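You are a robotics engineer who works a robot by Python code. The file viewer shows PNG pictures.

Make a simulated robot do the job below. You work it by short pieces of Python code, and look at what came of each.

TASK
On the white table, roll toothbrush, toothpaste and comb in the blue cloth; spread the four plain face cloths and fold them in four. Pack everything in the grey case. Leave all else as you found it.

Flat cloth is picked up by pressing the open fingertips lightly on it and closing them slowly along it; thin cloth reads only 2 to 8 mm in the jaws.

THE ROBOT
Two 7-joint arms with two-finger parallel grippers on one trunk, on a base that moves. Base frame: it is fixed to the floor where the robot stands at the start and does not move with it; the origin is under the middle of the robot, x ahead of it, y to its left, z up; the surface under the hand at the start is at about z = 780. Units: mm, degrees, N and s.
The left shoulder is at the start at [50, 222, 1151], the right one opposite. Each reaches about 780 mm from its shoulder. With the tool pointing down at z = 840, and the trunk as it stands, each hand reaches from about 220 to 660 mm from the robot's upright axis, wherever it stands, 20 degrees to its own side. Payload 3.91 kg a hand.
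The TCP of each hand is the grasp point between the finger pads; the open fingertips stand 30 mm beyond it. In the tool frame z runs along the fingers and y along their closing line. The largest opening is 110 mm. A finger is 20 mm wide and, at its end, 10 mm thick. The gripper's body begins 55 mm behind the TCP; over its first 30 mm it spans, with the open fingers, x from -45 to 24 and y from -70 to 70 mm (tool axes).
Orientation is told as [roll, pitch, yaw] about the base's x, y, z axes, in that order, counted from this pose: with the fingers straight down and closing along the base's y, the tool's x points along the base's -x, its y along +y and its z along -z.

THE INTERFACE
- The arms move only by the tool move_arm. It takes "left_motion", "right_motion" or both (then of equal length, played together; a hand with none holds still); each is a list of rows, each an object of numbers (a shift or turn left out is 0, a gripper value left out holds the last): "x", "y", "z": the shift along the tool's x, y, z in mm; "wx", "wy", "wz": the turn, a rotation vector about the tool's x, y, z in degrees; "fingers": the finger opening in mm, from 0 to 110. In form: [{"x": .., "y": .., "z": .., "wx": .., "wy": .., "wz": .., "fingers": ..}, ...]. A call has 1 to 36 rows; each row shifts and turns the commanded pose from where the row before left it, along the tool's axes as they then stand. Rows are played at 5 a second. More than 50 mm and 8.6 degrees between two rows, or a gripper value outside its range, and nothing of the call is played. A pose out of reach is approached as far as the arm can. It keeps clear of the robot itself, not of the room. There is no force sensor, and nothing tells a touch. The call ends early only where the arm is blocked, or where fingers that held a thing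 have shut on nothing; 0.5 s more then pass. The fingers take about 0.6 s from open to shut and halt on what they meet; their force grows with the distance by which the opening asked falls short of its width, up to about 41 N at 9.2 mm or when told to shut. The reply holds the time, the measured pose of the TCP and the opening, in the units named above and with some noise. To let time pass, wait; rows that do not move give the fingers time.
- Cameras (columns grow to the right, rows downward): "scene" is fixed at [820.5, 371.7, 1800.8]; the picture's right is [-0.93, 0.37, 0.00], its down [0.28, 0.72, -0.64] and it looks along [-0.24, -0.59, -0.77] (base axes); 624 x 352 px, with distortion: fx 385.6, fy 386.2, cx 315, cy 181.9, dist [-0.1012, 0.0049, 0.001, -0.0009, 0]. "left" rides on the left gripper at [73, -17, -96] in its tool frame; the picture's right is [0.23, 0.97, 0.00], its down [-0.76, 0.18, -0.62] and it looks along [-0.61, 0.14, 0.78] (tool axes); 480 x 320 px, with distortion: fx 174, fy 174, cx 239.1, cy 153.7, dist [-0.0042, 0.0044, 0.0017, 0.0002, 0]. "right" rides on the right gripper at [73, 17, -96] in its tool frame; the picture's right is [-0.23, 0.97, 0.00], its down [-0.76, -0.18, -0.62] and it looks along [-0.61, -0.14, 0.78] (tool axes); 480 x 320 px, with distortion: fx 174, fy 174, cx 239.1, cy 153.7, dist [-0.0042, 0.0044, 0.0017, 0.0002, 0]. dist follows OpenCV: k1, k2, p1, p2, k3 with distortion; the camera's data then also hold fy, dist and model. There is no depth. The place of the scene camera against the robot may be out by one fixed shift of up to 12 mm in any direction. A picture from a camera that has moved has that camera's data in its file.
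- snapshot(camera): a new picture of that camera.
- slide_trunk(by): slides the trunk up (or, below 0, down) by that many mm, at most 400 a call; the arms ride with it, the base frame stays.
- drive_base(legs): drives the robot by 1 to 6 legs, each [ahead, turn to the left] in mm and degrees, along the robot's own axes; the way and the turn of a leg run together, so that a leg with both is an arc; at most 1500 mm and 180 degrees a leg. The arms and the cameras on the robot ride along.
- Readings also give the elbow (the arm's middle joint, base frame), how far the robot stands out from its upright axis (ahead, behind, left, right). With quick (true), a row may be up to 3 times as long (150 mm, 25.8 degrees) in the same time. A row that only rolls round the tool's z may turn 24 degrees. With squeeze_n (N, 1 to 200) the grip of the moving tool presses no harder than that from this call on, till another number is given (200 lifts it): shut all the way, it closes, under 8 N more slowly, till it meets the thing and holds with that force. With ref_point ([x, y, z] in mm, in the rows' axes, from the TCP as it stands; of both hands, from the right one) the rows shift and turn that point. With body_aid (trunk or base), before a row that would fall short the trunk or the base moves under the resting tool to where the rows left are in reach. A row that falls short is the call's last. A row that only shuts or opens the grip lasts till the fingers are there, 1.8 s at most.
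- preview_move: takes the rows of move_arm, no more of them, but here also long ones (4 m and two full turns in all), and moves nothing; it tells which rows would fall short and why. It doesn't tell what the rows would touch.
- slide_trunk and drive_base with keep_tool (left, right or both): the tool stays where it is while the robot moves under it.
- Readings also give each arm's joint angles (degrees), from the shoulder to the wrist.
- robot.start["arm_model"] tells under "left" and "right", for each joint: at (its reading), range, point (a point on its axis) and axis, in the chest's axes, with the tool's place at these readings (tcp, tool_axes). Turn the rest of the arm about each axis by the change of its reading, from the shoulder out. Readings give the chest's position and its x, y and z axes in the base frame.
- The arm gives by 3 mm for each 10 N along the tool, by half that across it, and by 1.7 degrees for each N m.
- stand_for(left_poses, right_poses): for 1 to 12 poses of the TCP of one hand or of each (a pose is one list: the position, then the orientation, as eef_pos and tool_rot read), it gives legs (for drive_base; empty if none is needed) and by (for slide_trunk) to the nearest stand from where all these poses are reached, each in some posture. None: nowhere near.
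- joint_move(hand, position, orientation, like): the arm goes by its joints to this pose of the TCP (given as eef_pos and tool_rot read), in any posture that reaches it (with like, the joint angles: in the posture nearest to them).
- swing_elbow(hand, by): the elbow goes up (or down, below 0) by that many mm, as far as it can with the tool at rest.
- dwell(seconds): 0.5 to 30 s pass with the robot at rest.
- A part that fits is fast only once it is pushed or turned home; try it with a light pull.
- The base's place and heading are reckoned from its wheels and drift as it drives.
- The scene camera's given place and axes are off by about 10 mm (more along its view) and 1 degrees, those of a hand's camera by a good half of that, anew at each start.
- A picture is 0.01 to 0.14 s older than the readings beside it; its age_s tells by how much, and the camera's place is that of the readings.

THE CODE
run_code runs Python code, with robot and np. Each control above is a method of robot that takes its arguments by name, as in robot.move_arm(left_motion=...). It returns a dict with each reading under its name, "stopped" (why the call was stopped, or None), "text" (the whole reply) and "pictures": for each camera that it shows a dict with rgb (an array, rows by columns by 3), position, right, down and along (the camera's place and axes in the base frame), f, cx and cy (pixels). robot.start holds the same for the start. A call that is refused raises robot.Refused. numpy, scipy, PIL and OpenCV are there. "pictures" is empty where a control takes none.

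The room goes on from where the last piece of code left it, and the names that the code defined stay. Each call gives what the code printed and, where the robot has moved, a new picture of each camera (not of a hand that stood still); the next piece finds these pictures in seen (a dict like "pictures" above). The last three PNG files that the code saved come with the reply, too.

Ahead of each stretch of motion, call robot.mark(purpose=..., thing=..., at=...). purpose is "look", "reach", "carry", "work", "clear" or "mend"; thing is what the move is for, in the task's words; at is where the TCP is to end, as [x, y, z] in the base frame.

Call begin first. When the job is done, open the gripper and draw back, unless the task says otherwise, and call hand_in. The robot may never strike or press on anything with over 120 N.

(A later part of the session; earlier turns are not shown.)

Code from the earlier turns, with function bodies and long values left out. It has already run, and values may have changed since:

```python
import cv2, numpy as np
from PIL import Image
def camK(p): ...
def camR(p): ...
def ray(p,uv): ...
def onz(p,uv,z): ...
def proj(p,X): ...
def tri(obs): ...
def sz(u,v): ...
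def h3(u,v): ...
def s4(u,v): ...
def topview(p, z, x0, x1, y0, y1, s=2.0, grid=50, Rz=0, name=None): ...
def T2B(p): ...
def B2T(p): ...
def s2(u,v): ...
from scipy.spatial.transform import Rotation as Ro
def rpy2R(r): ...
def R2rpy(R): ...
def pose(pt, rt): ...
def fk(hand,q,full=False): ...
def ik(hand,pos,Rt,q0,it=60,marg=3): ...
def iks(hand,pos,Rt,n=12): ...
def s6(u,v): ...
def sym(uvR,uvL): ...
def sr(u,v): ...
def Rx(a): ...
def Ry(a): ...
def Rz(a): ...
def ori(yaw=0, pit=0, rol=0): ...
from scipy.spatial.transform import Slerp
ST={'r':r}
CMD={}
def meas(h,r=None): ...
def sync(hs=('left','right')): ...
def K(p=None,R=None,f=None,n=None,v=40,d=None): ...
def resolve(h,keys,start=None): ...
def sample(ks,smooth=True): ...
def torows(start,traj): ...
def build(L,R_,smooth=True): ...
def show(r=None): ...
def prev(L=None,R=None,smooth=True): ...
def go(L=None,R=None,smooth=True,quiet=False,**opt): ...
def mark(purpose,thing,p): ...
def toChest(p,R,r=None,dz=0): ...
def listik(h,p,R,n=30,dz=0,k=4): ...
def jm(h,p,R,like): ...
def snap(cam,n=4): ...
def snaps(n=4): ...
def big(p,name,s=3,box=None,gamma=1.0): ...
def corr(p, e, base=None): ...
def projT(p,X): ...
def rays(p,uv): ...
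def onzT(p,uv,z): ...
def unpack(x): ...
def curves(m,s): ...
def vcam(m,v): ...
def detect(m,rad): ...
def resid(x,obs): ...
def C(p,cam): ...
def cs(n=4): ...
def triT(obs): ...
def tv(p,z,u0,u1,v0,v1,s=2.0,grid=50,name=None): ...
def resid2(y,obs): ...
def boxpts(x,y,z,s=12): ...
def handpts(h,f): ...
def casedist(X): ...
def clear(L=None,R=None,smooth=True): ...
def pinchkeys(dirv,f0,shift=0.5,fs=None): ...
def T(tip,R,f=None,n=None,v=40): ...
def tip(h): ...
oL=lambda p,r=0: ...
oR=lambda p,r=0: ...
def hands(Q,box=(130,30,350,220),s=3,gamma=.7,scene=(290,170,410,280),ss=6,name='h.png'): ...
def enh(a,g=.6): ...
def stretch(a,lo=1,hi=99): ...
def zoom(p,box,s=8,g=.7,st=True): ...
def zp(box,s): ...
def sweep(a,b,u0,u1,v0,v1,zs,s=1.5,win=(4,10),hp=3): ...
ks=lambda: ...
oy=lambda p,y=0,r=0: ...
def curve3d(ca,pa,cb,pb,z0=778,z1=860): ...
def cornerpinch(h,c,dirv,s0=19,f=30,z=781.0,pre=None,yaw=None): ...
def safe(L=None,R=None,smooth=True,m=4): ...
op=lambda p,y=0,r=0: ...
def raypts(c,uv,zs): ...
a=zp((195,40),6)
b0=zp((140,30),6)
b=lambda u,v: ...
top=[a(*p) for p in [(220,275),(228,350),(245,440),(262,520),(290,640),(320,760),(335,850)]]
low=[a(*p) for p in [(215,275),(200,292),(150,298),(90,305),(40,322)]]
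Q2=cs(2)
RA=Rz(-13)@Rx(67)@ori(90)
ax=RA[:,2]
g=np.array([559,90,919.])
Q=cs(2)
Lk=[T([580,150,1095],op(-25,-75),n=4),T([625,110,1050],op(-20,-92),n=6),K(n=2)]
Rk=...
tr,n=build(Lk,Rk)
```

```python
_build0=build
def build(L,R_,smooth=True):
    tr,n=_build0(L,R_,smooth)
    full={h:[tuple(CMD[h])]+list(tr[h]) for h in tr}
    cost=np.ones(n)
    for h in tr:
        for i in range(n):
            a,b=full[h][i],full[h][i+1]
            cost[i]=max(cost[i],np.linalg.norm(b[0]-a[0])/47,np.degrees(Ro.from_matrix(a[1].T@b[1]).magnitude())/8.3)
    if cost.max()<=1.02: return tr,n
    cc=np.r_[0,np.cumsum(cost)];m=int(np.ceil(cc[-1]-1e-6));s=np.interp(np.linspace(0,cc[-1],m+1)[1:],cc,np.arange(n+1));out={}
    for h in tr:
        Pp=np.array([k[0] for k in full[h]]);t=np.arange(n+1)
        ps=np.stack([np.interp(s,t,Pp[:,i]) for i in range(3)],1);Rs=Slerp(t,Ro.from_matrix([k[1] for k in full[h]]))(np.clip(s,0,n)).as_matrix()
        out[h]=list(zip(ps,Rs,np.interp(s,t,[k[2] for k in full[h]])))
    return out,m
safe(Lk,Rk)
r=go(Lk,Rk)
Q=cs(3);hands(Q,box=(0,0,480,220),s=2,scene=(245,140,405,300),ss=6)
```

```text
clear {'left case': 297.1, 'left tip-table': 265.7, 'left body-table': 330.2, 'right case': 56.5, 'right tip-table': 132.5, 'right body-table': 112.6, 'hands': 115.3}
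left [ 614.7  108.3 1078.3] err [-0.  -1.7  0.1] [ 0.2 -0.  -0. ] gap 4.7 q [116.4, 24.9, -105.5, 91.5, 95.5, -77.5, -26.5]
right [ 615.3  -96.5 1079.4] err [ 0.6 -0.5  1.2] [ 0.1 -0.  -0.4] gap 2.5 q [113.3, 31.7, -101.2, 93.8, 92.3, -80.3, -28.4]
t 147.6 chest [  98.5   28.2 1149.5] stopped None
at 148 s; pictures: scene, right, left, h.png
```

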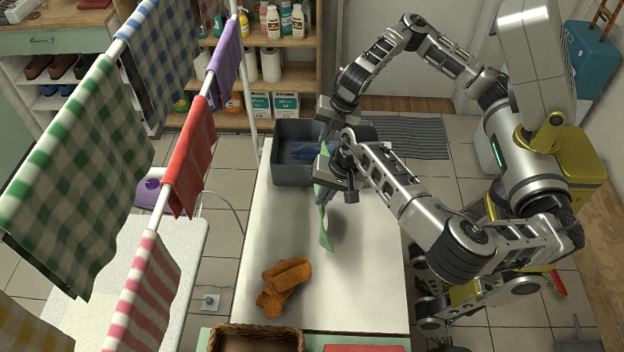

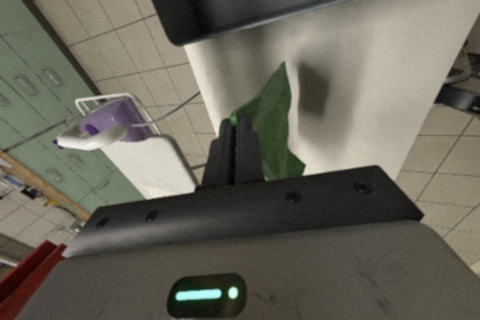

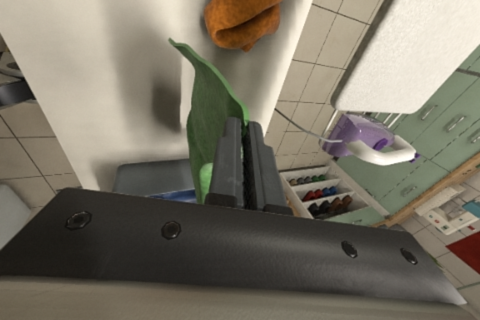

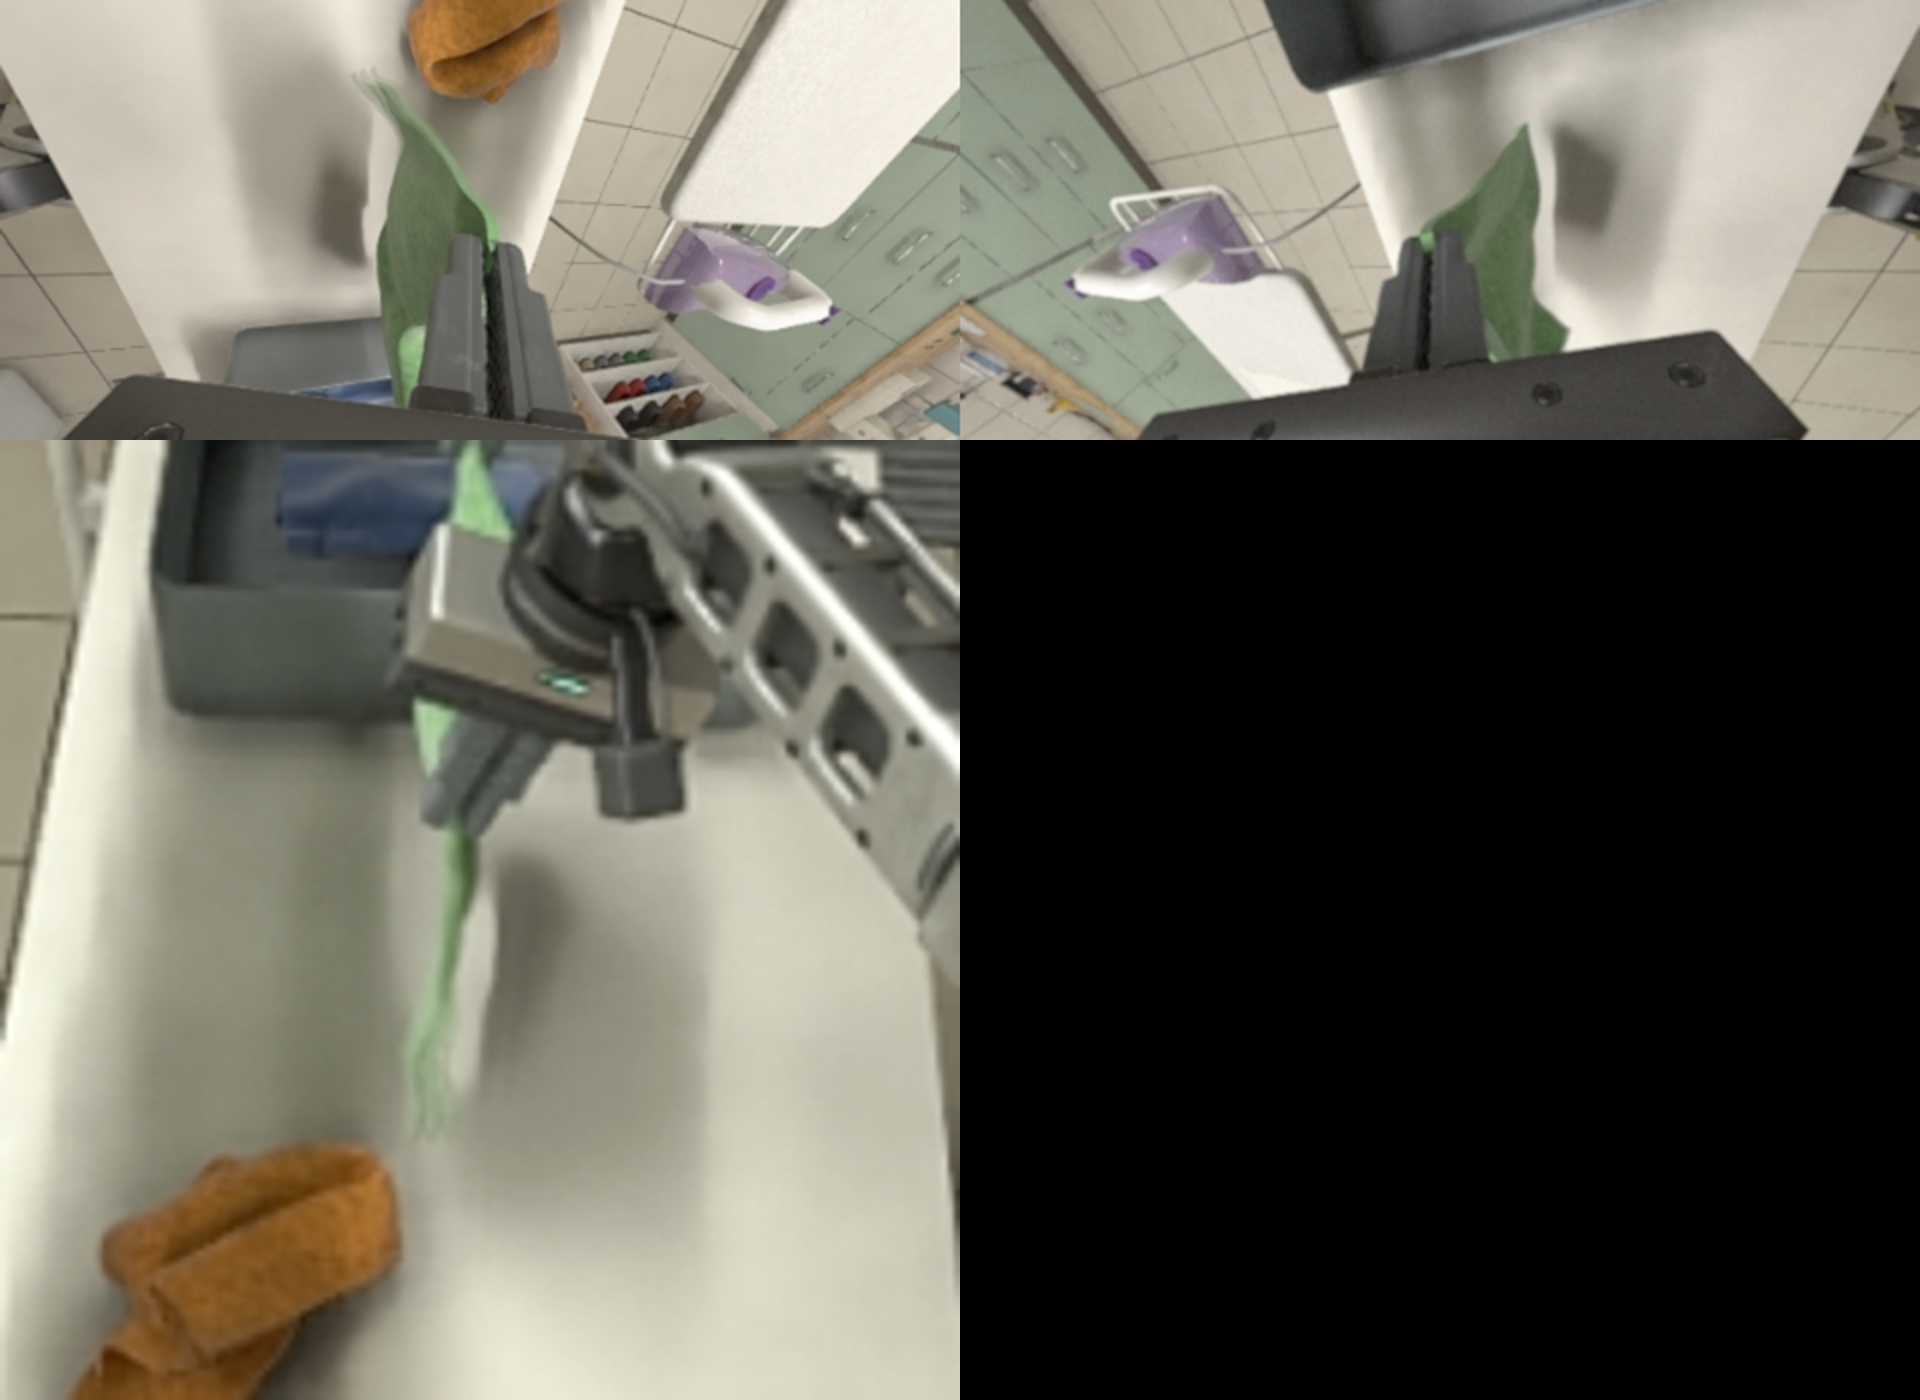

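```python
def mask(p,col):
    im=cv2.cvtColor(p['rgb'],cv2.COLOR_RGB2HSV).astype(int);H,S_,V=im[...,0],im[...,1],im[...,2]
    if col=='green': return (H>40)&(H<75)&(S_>80)&(V>25)
    if col=='orange': return (H>7)&(H<22)&(S_>130)&(V>35)
    if col=='red': return ((H<7)|(H>172))&(S_>120)&(V>35)
    if col=='purple': return (H>120)&(H<150)&(S_>50)&(V>35)
Q=cs(3)
Image.fromarray(np.hstack([zoom(Q['left'],(150,20,270,210),5,.8,False),zoom(Q['right'],(210,20,330,210),5,.7,False)])).save('h.png')
Image.fromarray(enh(tv(Q['scene'],783,560,860,-20,330,2.5,20),.8)).save('t.png')
big(Q['scene'],'s.png',8,(290,130,370,270))
```

```text
at 151 s; pictures: h.png, t.png, s.png
```

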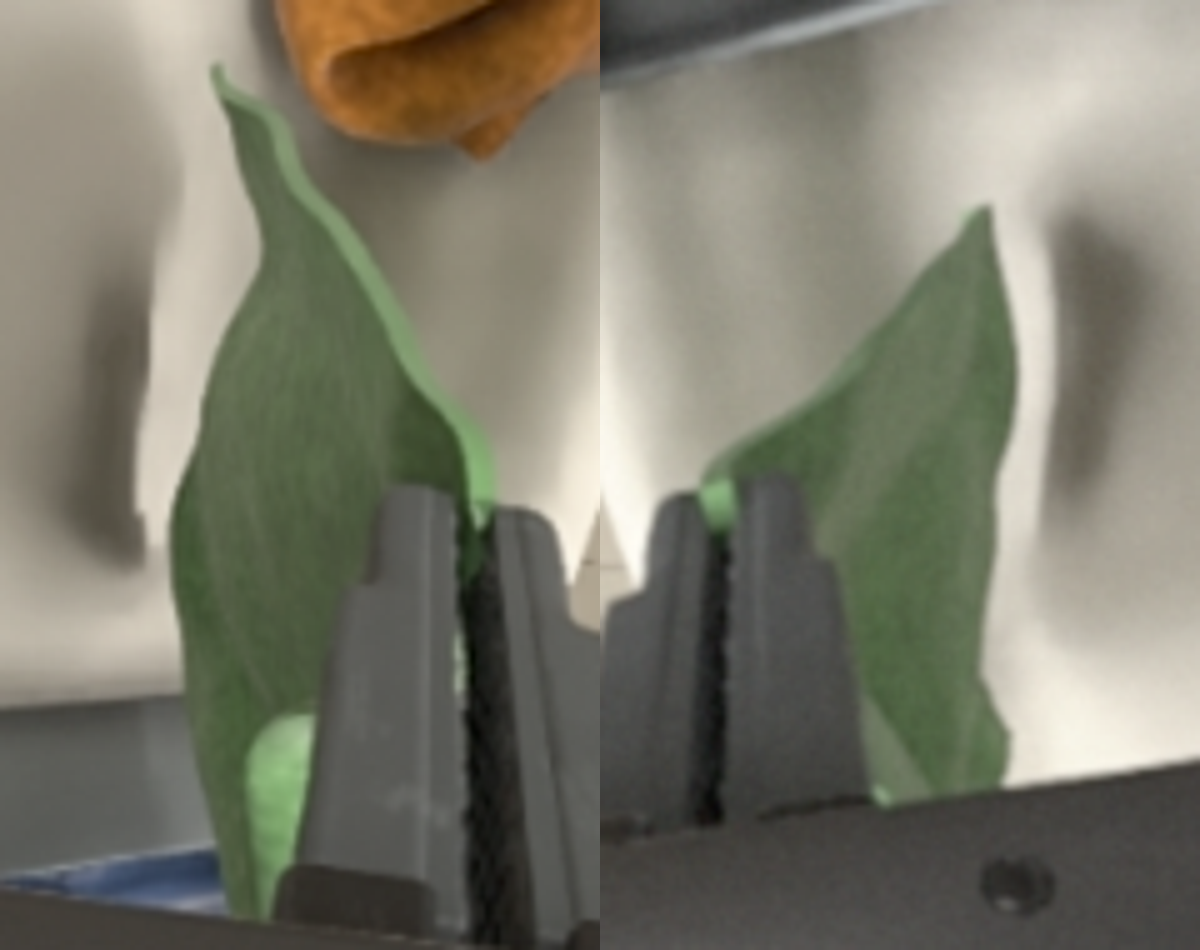

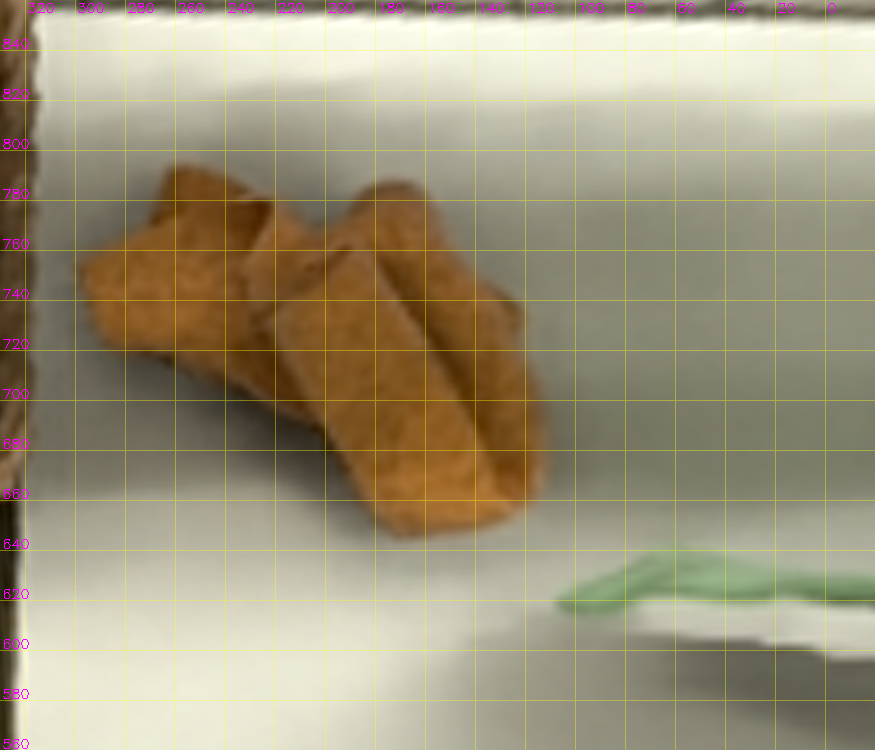

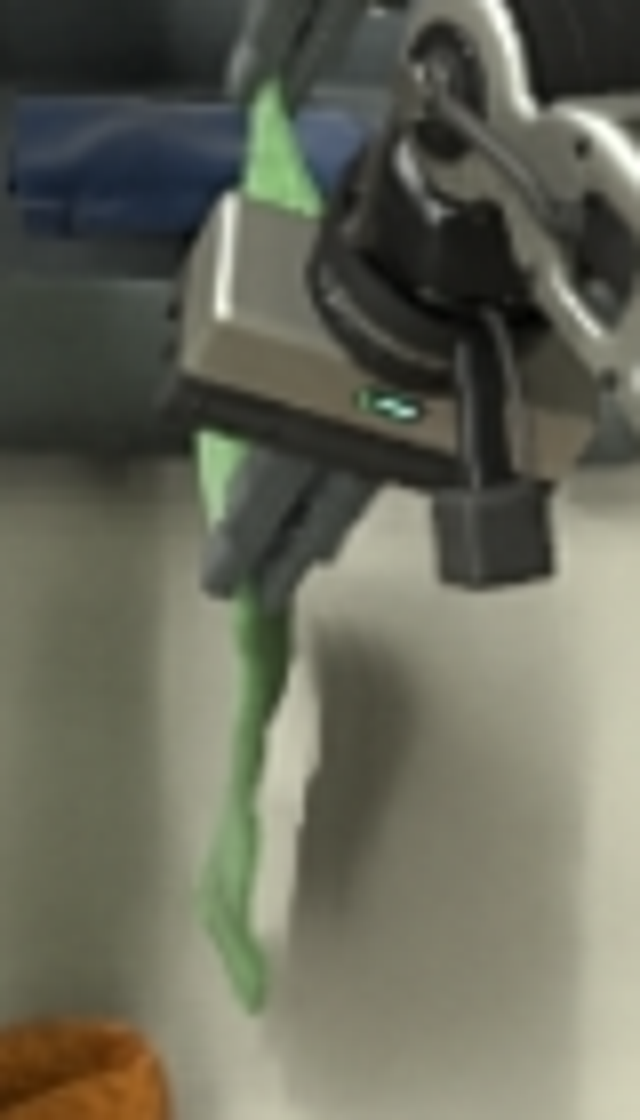

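```python
def laykeys(h,v0,v1,u0=690,u1=403,zh=1035,yaw=None,p0=-20,p1=-42,ze=792):
    y=yaw if yaw is not None else (-90 if h=='left' else 90)
    D=u0-u1;H=zh-ze
    pts=[(0,0,0,3),(.13,.14,.0,2),(.36,.40,.1,3),(.62,.70,.45,3),(.85,.92,.85,3),(1,1,1,3)]
    return [T([u0-D*a,v0+(v1-v0)*c,zh-H*b],op(p0+(p1-p0)*a,y),n=n) for a,b,c,n in pts]
Lk=laykeys('left',101,120,yaw=-95);Rk=laykeys('right',-113,-96)
safe(Lk,Rk);prev(Lk,Rk)
```

```text
clear {'left case': 221.3, 'left tip-table': 3.2, 'left body-table': 82.5, 'right case': 34.4, 'right tip-table': 4.3, 'right body-table': 83.5, 'hands': 119.0}
rows 17 max step 38.4
every row is in reach
at 151 s; pictures: scene
```

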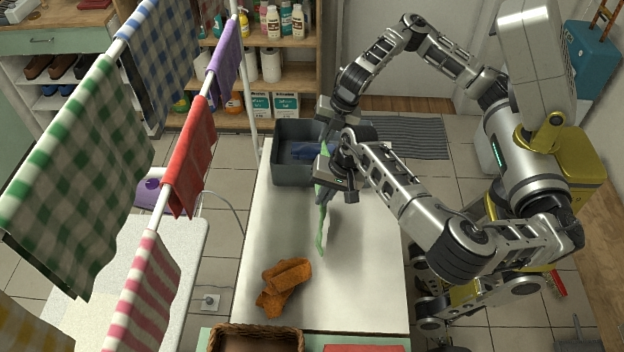

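```python
mark('work','green face cloth',[383,120,814])
r=go(Lk,Rk)
Q=cs(3)
def top(Q,name='t.png',z=784,box=(360,700,-160,220),s=2.5,cams=('scene',)):
    Image.fromarray(enh(np.hstack([tv(Q[c],z,*box,s,20) for c in cams]),.8)).save(name)
top(Q);hands(Q,box=(130,30,400,200),s=3,scene=(300,180,420,280),ss=4)
```

```text
left [382.2 118.7 814.9] err [-0.8 -1.3  0.6] [-0.   0.1  0. ] gap 4.7 q [77.9, 15.4, -135.5, 136.1, 15.4, -99.8, 43.3]
right [382.4 -96.  815.2] err [-0.5  0.   0.9] [ 0.3  0.1 -0.2] gap 2.5 q [70.0, 30.9, -130.3, 139.1, 3.7, -98.0, 34.4]
t 154.6 chest [  98.5   28.3 1149.7] stopped None
at 155 s; pictures: scene, right, left, t.png, h.png
```

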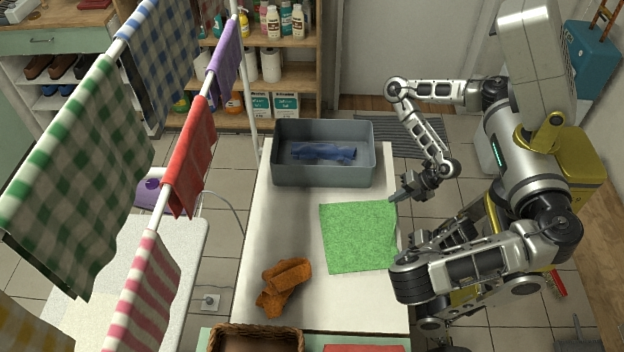

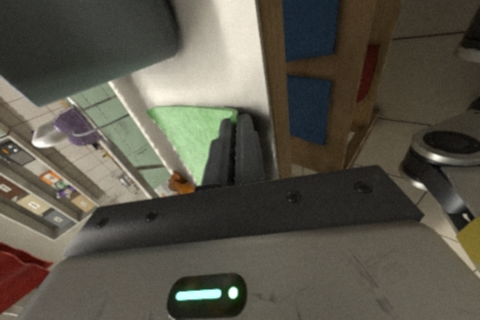

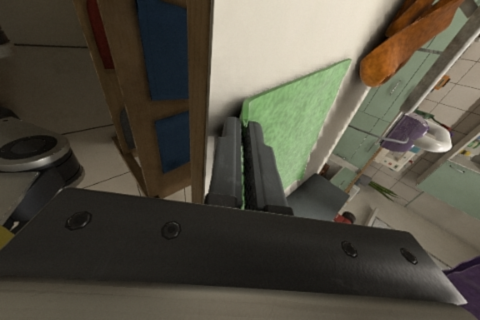

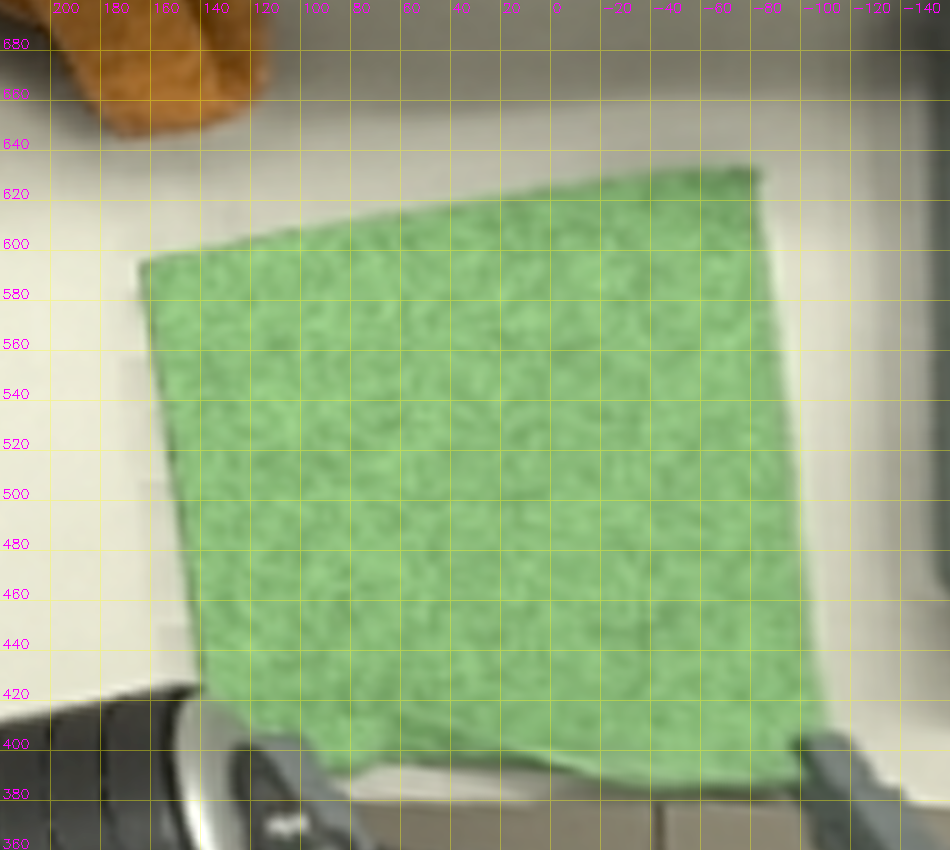

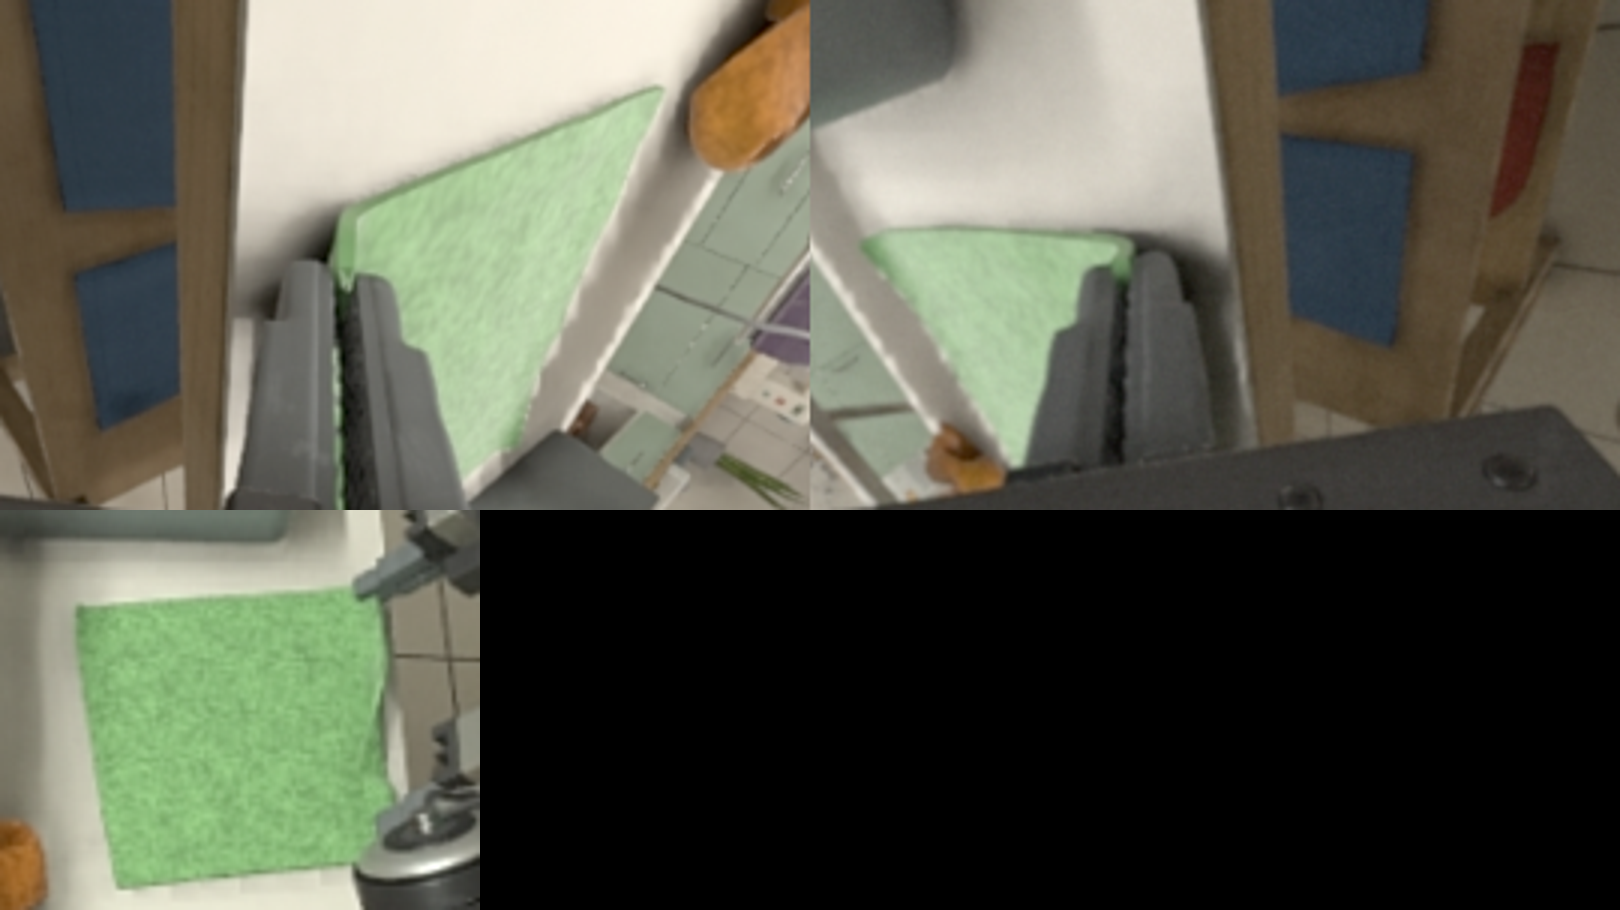

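```python
mark('clear','green face cloth',[400,160,860])
r=go([K(d=[0,0,4],f=16,n=1),K(n=1)],[K(d=[0,0,4],f=16,n=1),K(n=1)],smooth=False,quiet=True)
Lk=[T([396,155,798],op(-40,-95),n=2),T([430,175,850],op(-25,-80),n=3),T([520,160,870],op(-10,-40),30,n=6),T([590,140,845],op(0,8),n=6)]
Rk=[T([394,-122,798],op(-40,90),n=2),T([415,-110,860],op(-25,80),n=3),T([520,-75,880],op(-10,45),30,n=6),T([625,-58,845],op(0,6),n=6)]
safe(Lk,Rk);prev(Lk,Rk)
mark('reach','green face cloth',[590,140,875])
r=go(Lk,Rk)
Q=cs(3);top(Q,box=(340,700,-160,220),s=2,cams=('scene','left','right'))
```

```text
clear {'left case': 235.8, 'left tip-table': 4.1, 'left body-table': 109.2, 'right case': 38.6, 'right tip-table': 4.6, 'right body-table': 110.5, 'hands': 82.1}
rows 17 max step 32.0
left hand would fall short: row 4 (row 4: joint 4 at its end (1 is at the shoulder); short by 21.0 mm and 5.0 degrees; another posture of the arm reaches the last pose; with body_aid the robot looks for a place from which the rows are in reach)
right hand would fall short: row 3, 4, 5 (row 3: joint 4 at its end (1 is at the shoulder); short by 12.0 mm and 4.0 degrees; another posture of the arm reaches the last pose; with body_aid the robot looks for a place from which the rows are in reach)
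left [384.  163.2 834.9] err [-206.    23.2  -40.1] [ 29.9 -25.7 -94.7] gap 15.5 q [80.9, 33.2, -131.8, 143.6, 16.7, -91.2, 36.1]
right [ 376.5 -121.4  826.8] err [-248.5  -63.4  -48.2] [-27.8 -31.   79.3] gap 15.5 q [69.4, 40.6, -126.9, 143.8, 4.6, -94.5, 28.5]
t 156.3 chest [  98.5   28.2 1150.5] stopped None
at 156 s; pictures: scene, right, left
```

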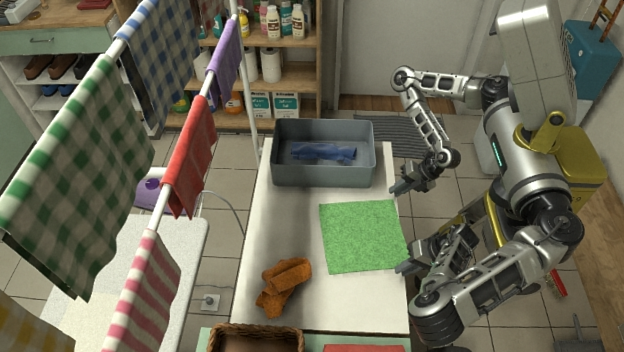

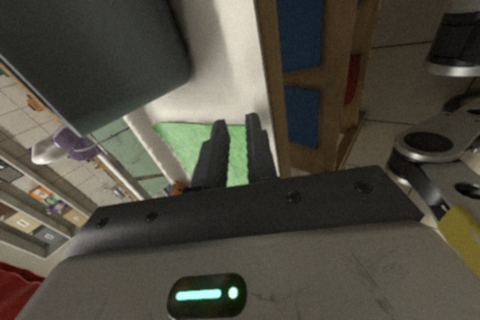

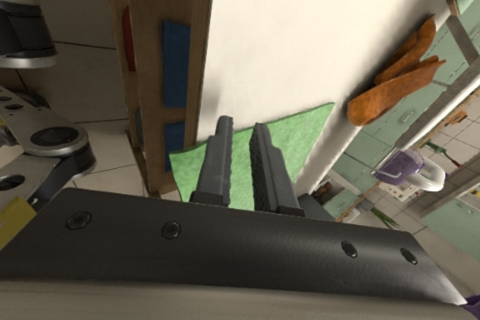

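```python
print(ST['r']['text'][-400:])
sync();CMD['left'][2]=16.;CMD['right'][2]=16.
_go0=go
def go(L=None,R=None,smooth=True,quiet=False,check=True,**opt):
    if check:
        tr,n=build(L,R,smooth)
        if n<=36:
            t=robot.preview_move(**{h+'_motion':torows(CMD[h],tr[h]) for h in tr})['text']
            assert 'every row is in reach' in t,t
    r=_go0(L,R,smooth,quiet,**opt)
    for h in('left','right'):
        if np.linalg.norm(meas(h)[0]-CMD[h][0])>9: print('RESYNC',h,r['text'][-300:]);sync((h,))
    return r
Lk=[T([425,170,830],op(-24,-85),n=2),T([520,160,865],op(-10,-40),30,n=6),T([590,140,845],op(0,8),n=6)]
Rk=[T([415,-112,830],op(-24,85),n=2),T([515,-72,870],op(-10,45),30,n=6),T([625,-58,845],op(0,6),n=6)]
safe(Lk,Rk)
r=go(Lk,Rk)
Q=cs(3);top(Q,box=(340,700,-160,220),s=1.6,cams=('scene','left','right'))
```

```text
mm and 4.0 degrees)
left joints allow a turn about the tool's z of: [230.0, -220.0]
right joints allow a turn about the tool's z of: [220.0, -220.0]
trunk travel left (down, up): [-392.0, 90.0]
robot x, y, heading: [99.2, -14.4, -24.0]
stands out: [380.0, 290.0, 440.0, 480.0]
chest position: [101.6, -13.4, 1150.5]
chest axes: [[0.9138, -0.4061, 0.0], [0.4061, 0.9138, 0.0001], [0.0, -0.0001, 1.0]]
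clear {'left case': 235.8, 'left tip-table': 32.0, 'left body-table': 115.6, 'right case': 39.0, 'right tip-table': 28.7, 'right body-table': 121.8, 'hands': 80.7}
left [589.9 140.7 875.5] err [-0.1  0.7  0.5] [0.4 0.2 0.6] gap 29.5 q [83.8, 27.6, -97.0, 84.1, 85.4, -80.0, 66.3]
right [624.8 -58.2 874.8] err [-0.2 -0.2 -0.2] [-0.1  0.2  0. ] gap 29.5 q [78.8, 17.8, -88.4, 69.0, 80.8, -84.7, 45.1]
t 159.6 chest [  98.3   28.3 1150.8] stopped None
at 160 s; pictures: scene, right, left, t.png
```

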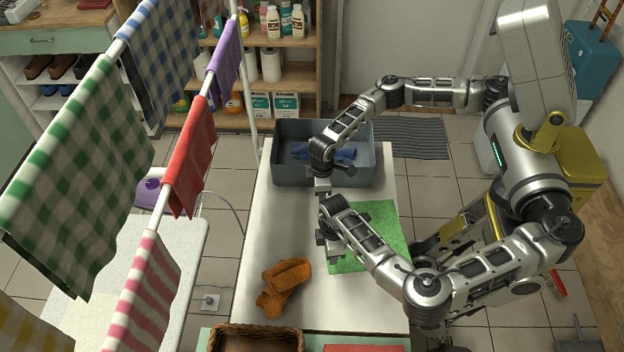

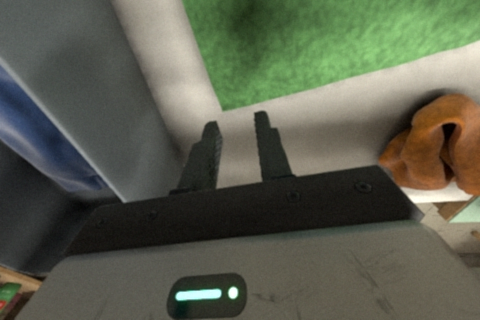

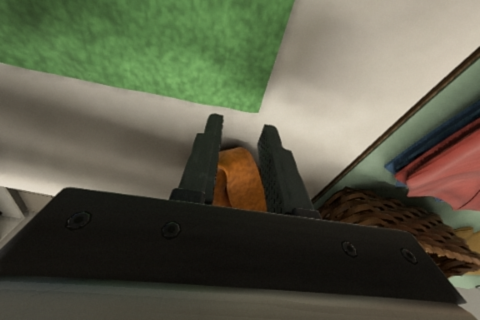

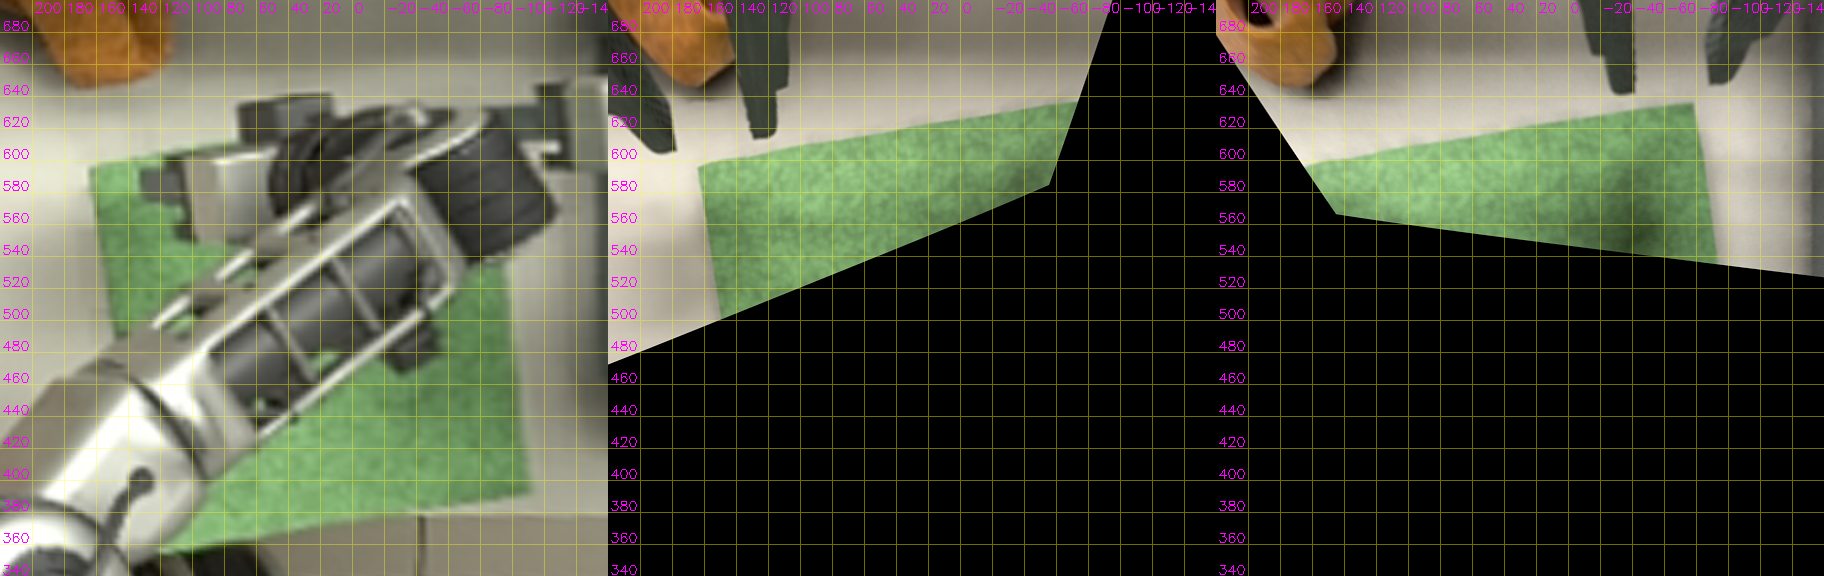

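```python
def unit(v): v=np.array(v,float);return v/np.linalg.norm(v)
def pinch_far(FL,FR,f=34,inset=7,over=4,z=781.5):
    FL=np.array(FL,float);FR=np.array(FR,float);e=unit(FL-FR);n=np.array([-e[1],e[0]]);yaw=np.degrees(np.arctan2(-e[0],e[1]))
    a=FL-e*(inset+f/2)+n*over;b=FR+e*(inset+f/2)+n*over
    Lk=[T([*a,806],ori(yaw),f,n=2),T([*a,z],ori(yaw),n=3)];Rk=[T([*b,806],ori(yaw),f,n=2),T([*b,z],ori(yaw),n=3)]
    return Lk,Rk,e,n,yaw
Lk,Rk,e,nn,yaw=pinch_far((596.5,164),(636,-78))
print(e,nn,yaw);safe(Lk,Rk)
r=go(Lk,Rk)
mark('work','green face cloth',[598,127,812])
r=go(pinchkeys([*-e,0],34,.5),pinchkeys([*e,0],34,.5),smooth=False)
Q=cs(2);hands(Q,box=(130,0,350,200),s=3,scene=(300,180,420,280),ss=4)
```

```text
[-0.16109136  0.9869395 ] [-0.9869395  -0.16109136] 9.270248574494499
clear {'left case': 230.7, 'left tip-table': 1.5, 'left body-table': 86.5, 'right case': 36.7, 'right tip-table': 1.5, 'right body-table': 86.5, 'hands': 83.2}
left [596.2 141.1 813.8] err [-0.2  1.5  2.3] [0.3 0.  0.1] gap 32.8 q [78.0, 24.6, -99.9, 77.1, 82.2, -73.4, 64.5]
right [628.3 -54.7 813.6] err [0.1 0.3 2.1] [-0.   0.2 -0.2] gap 33.5 q [72.9, 14.3, -89.9, 61.4, 77.3, -78.7, 38.8]
t 161.2 chest [  97.7   28.3 1150.9] stopped None
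left [598.8 128.3 814. ] err [0.3 1.5 2.5] [ 0.3 -0.1  0.3] gap 0.0 q [77.8, 22.4, -99.5, 75.4, 82.0, -73.8, 65.2]
right [626.2 -42.8 813.8] err [ 0.1 -0.7  2.3] [ 0.  -0.1 -0.2] gap 0.0 q [72.8, 12.9, -89.8, 61.4, 76.8, -78.7, 40.1]
t 162.7 chest [  97.9   28.3 1150.8] stopped None
at 163 s; pictures: scene, right, left, h.png
```

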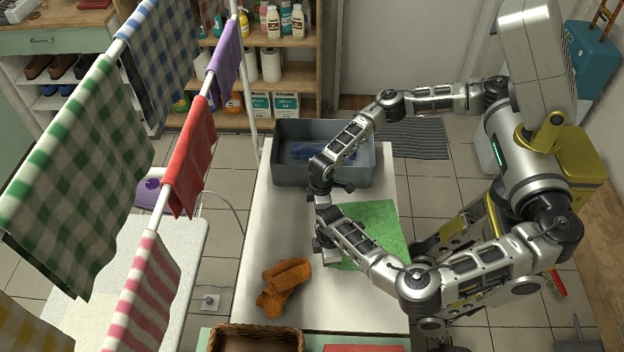

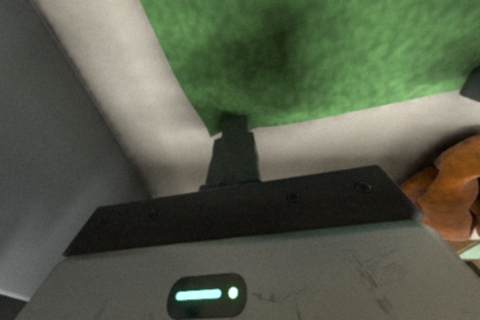

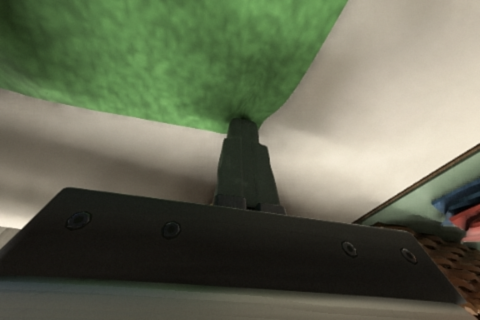

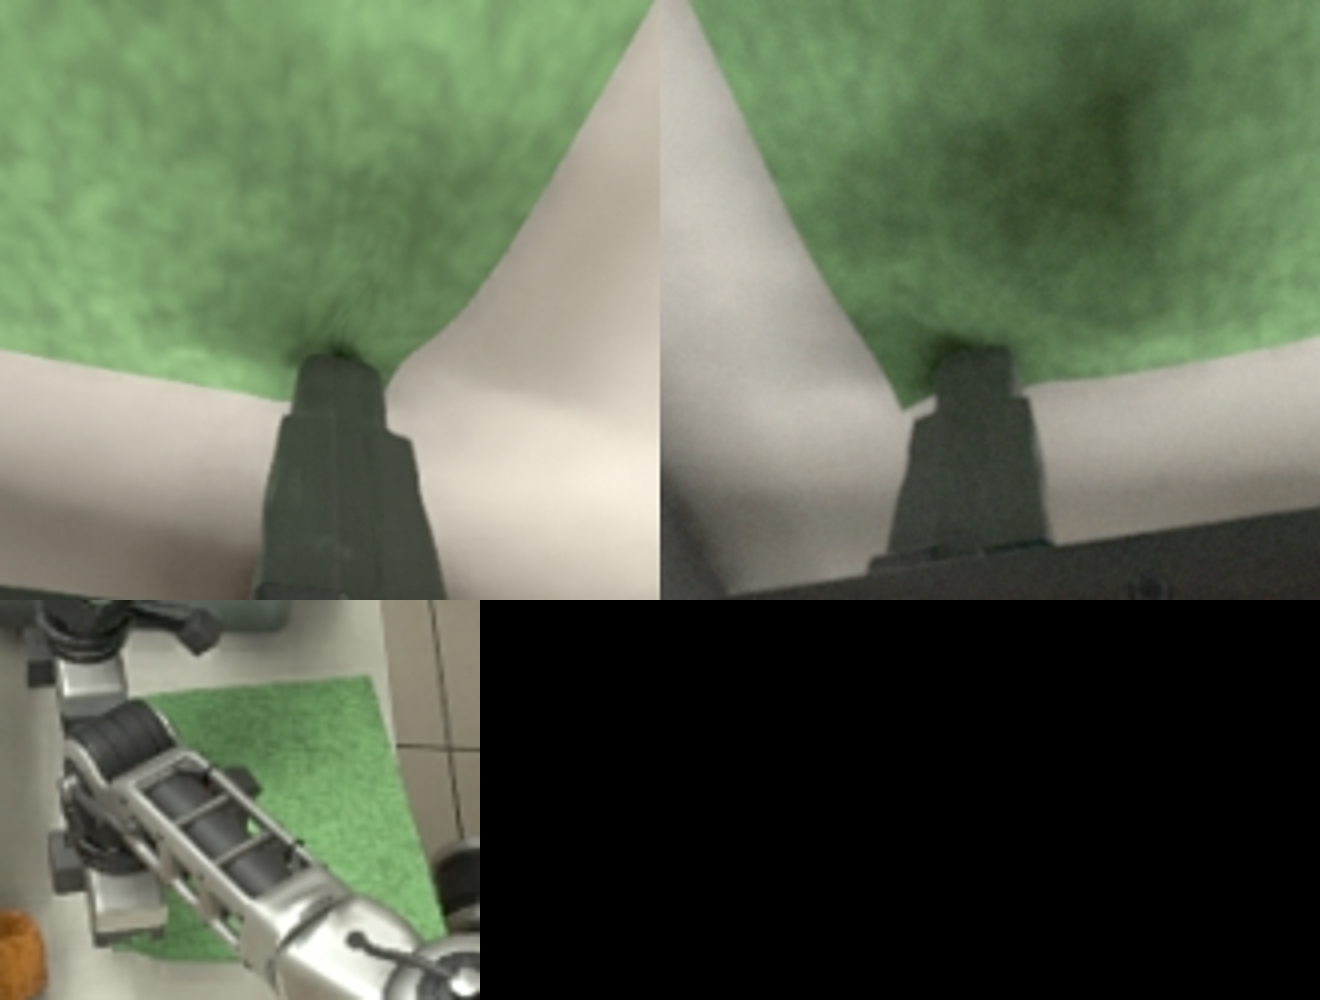

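```python
Q=cs(4)
show()
hands(Q,box=(90,20,400,260),s=2,name='h.png')
top(Q,'t.png',z=784,box=(330,860,-380,340),s=1.6)
big=Image.fromarray(enh(Q['scene']['rgb'],.8)).resize((1248,704),Image.BICUBIC);big.save('s.png')
print(CMD)
```

```text
left [598.8 128.3 814. ] err [0.3 1.5 2.5] [ 0.3 -0.1  0.3] gap 0.0 q [77.8, 22.4, -99.5, 75.4, 82.0, -73.8, 65.2]
right [626.2 -42.8 813.8] err [ 0.1 -0.7  2.3] [ 0.  -0.1 -0.2] gap 0.0 q [72.8, 12.9, -89.8, 61.4, 76.8, -78.7, 40.1]
t 162.7 chest [  97.9   28.3 1150.8] stopped None
{'left': [array([598.51262249, 126.83887312, 811.5       ]), array([[-0.9869395 , -0.16109136,  0.        ],
       [-0.16109136,  0.9869395 ,  0.        ],
       [-0.        ,  0.        , -1.        ]]), np.float64(0.0)], 'right': [array([626.09186153, -42.12760404, 811.5       ]), array([[-0.9869395 , -0.16109136,  0.        ],
       [-0.16109136,  0.9869395 ,  0.        ],
       [-0.        ,  0.        , -1.        ]]), np.float64(0.0)]}
at 163 s; pictures: h.png, t.png, s.png
```

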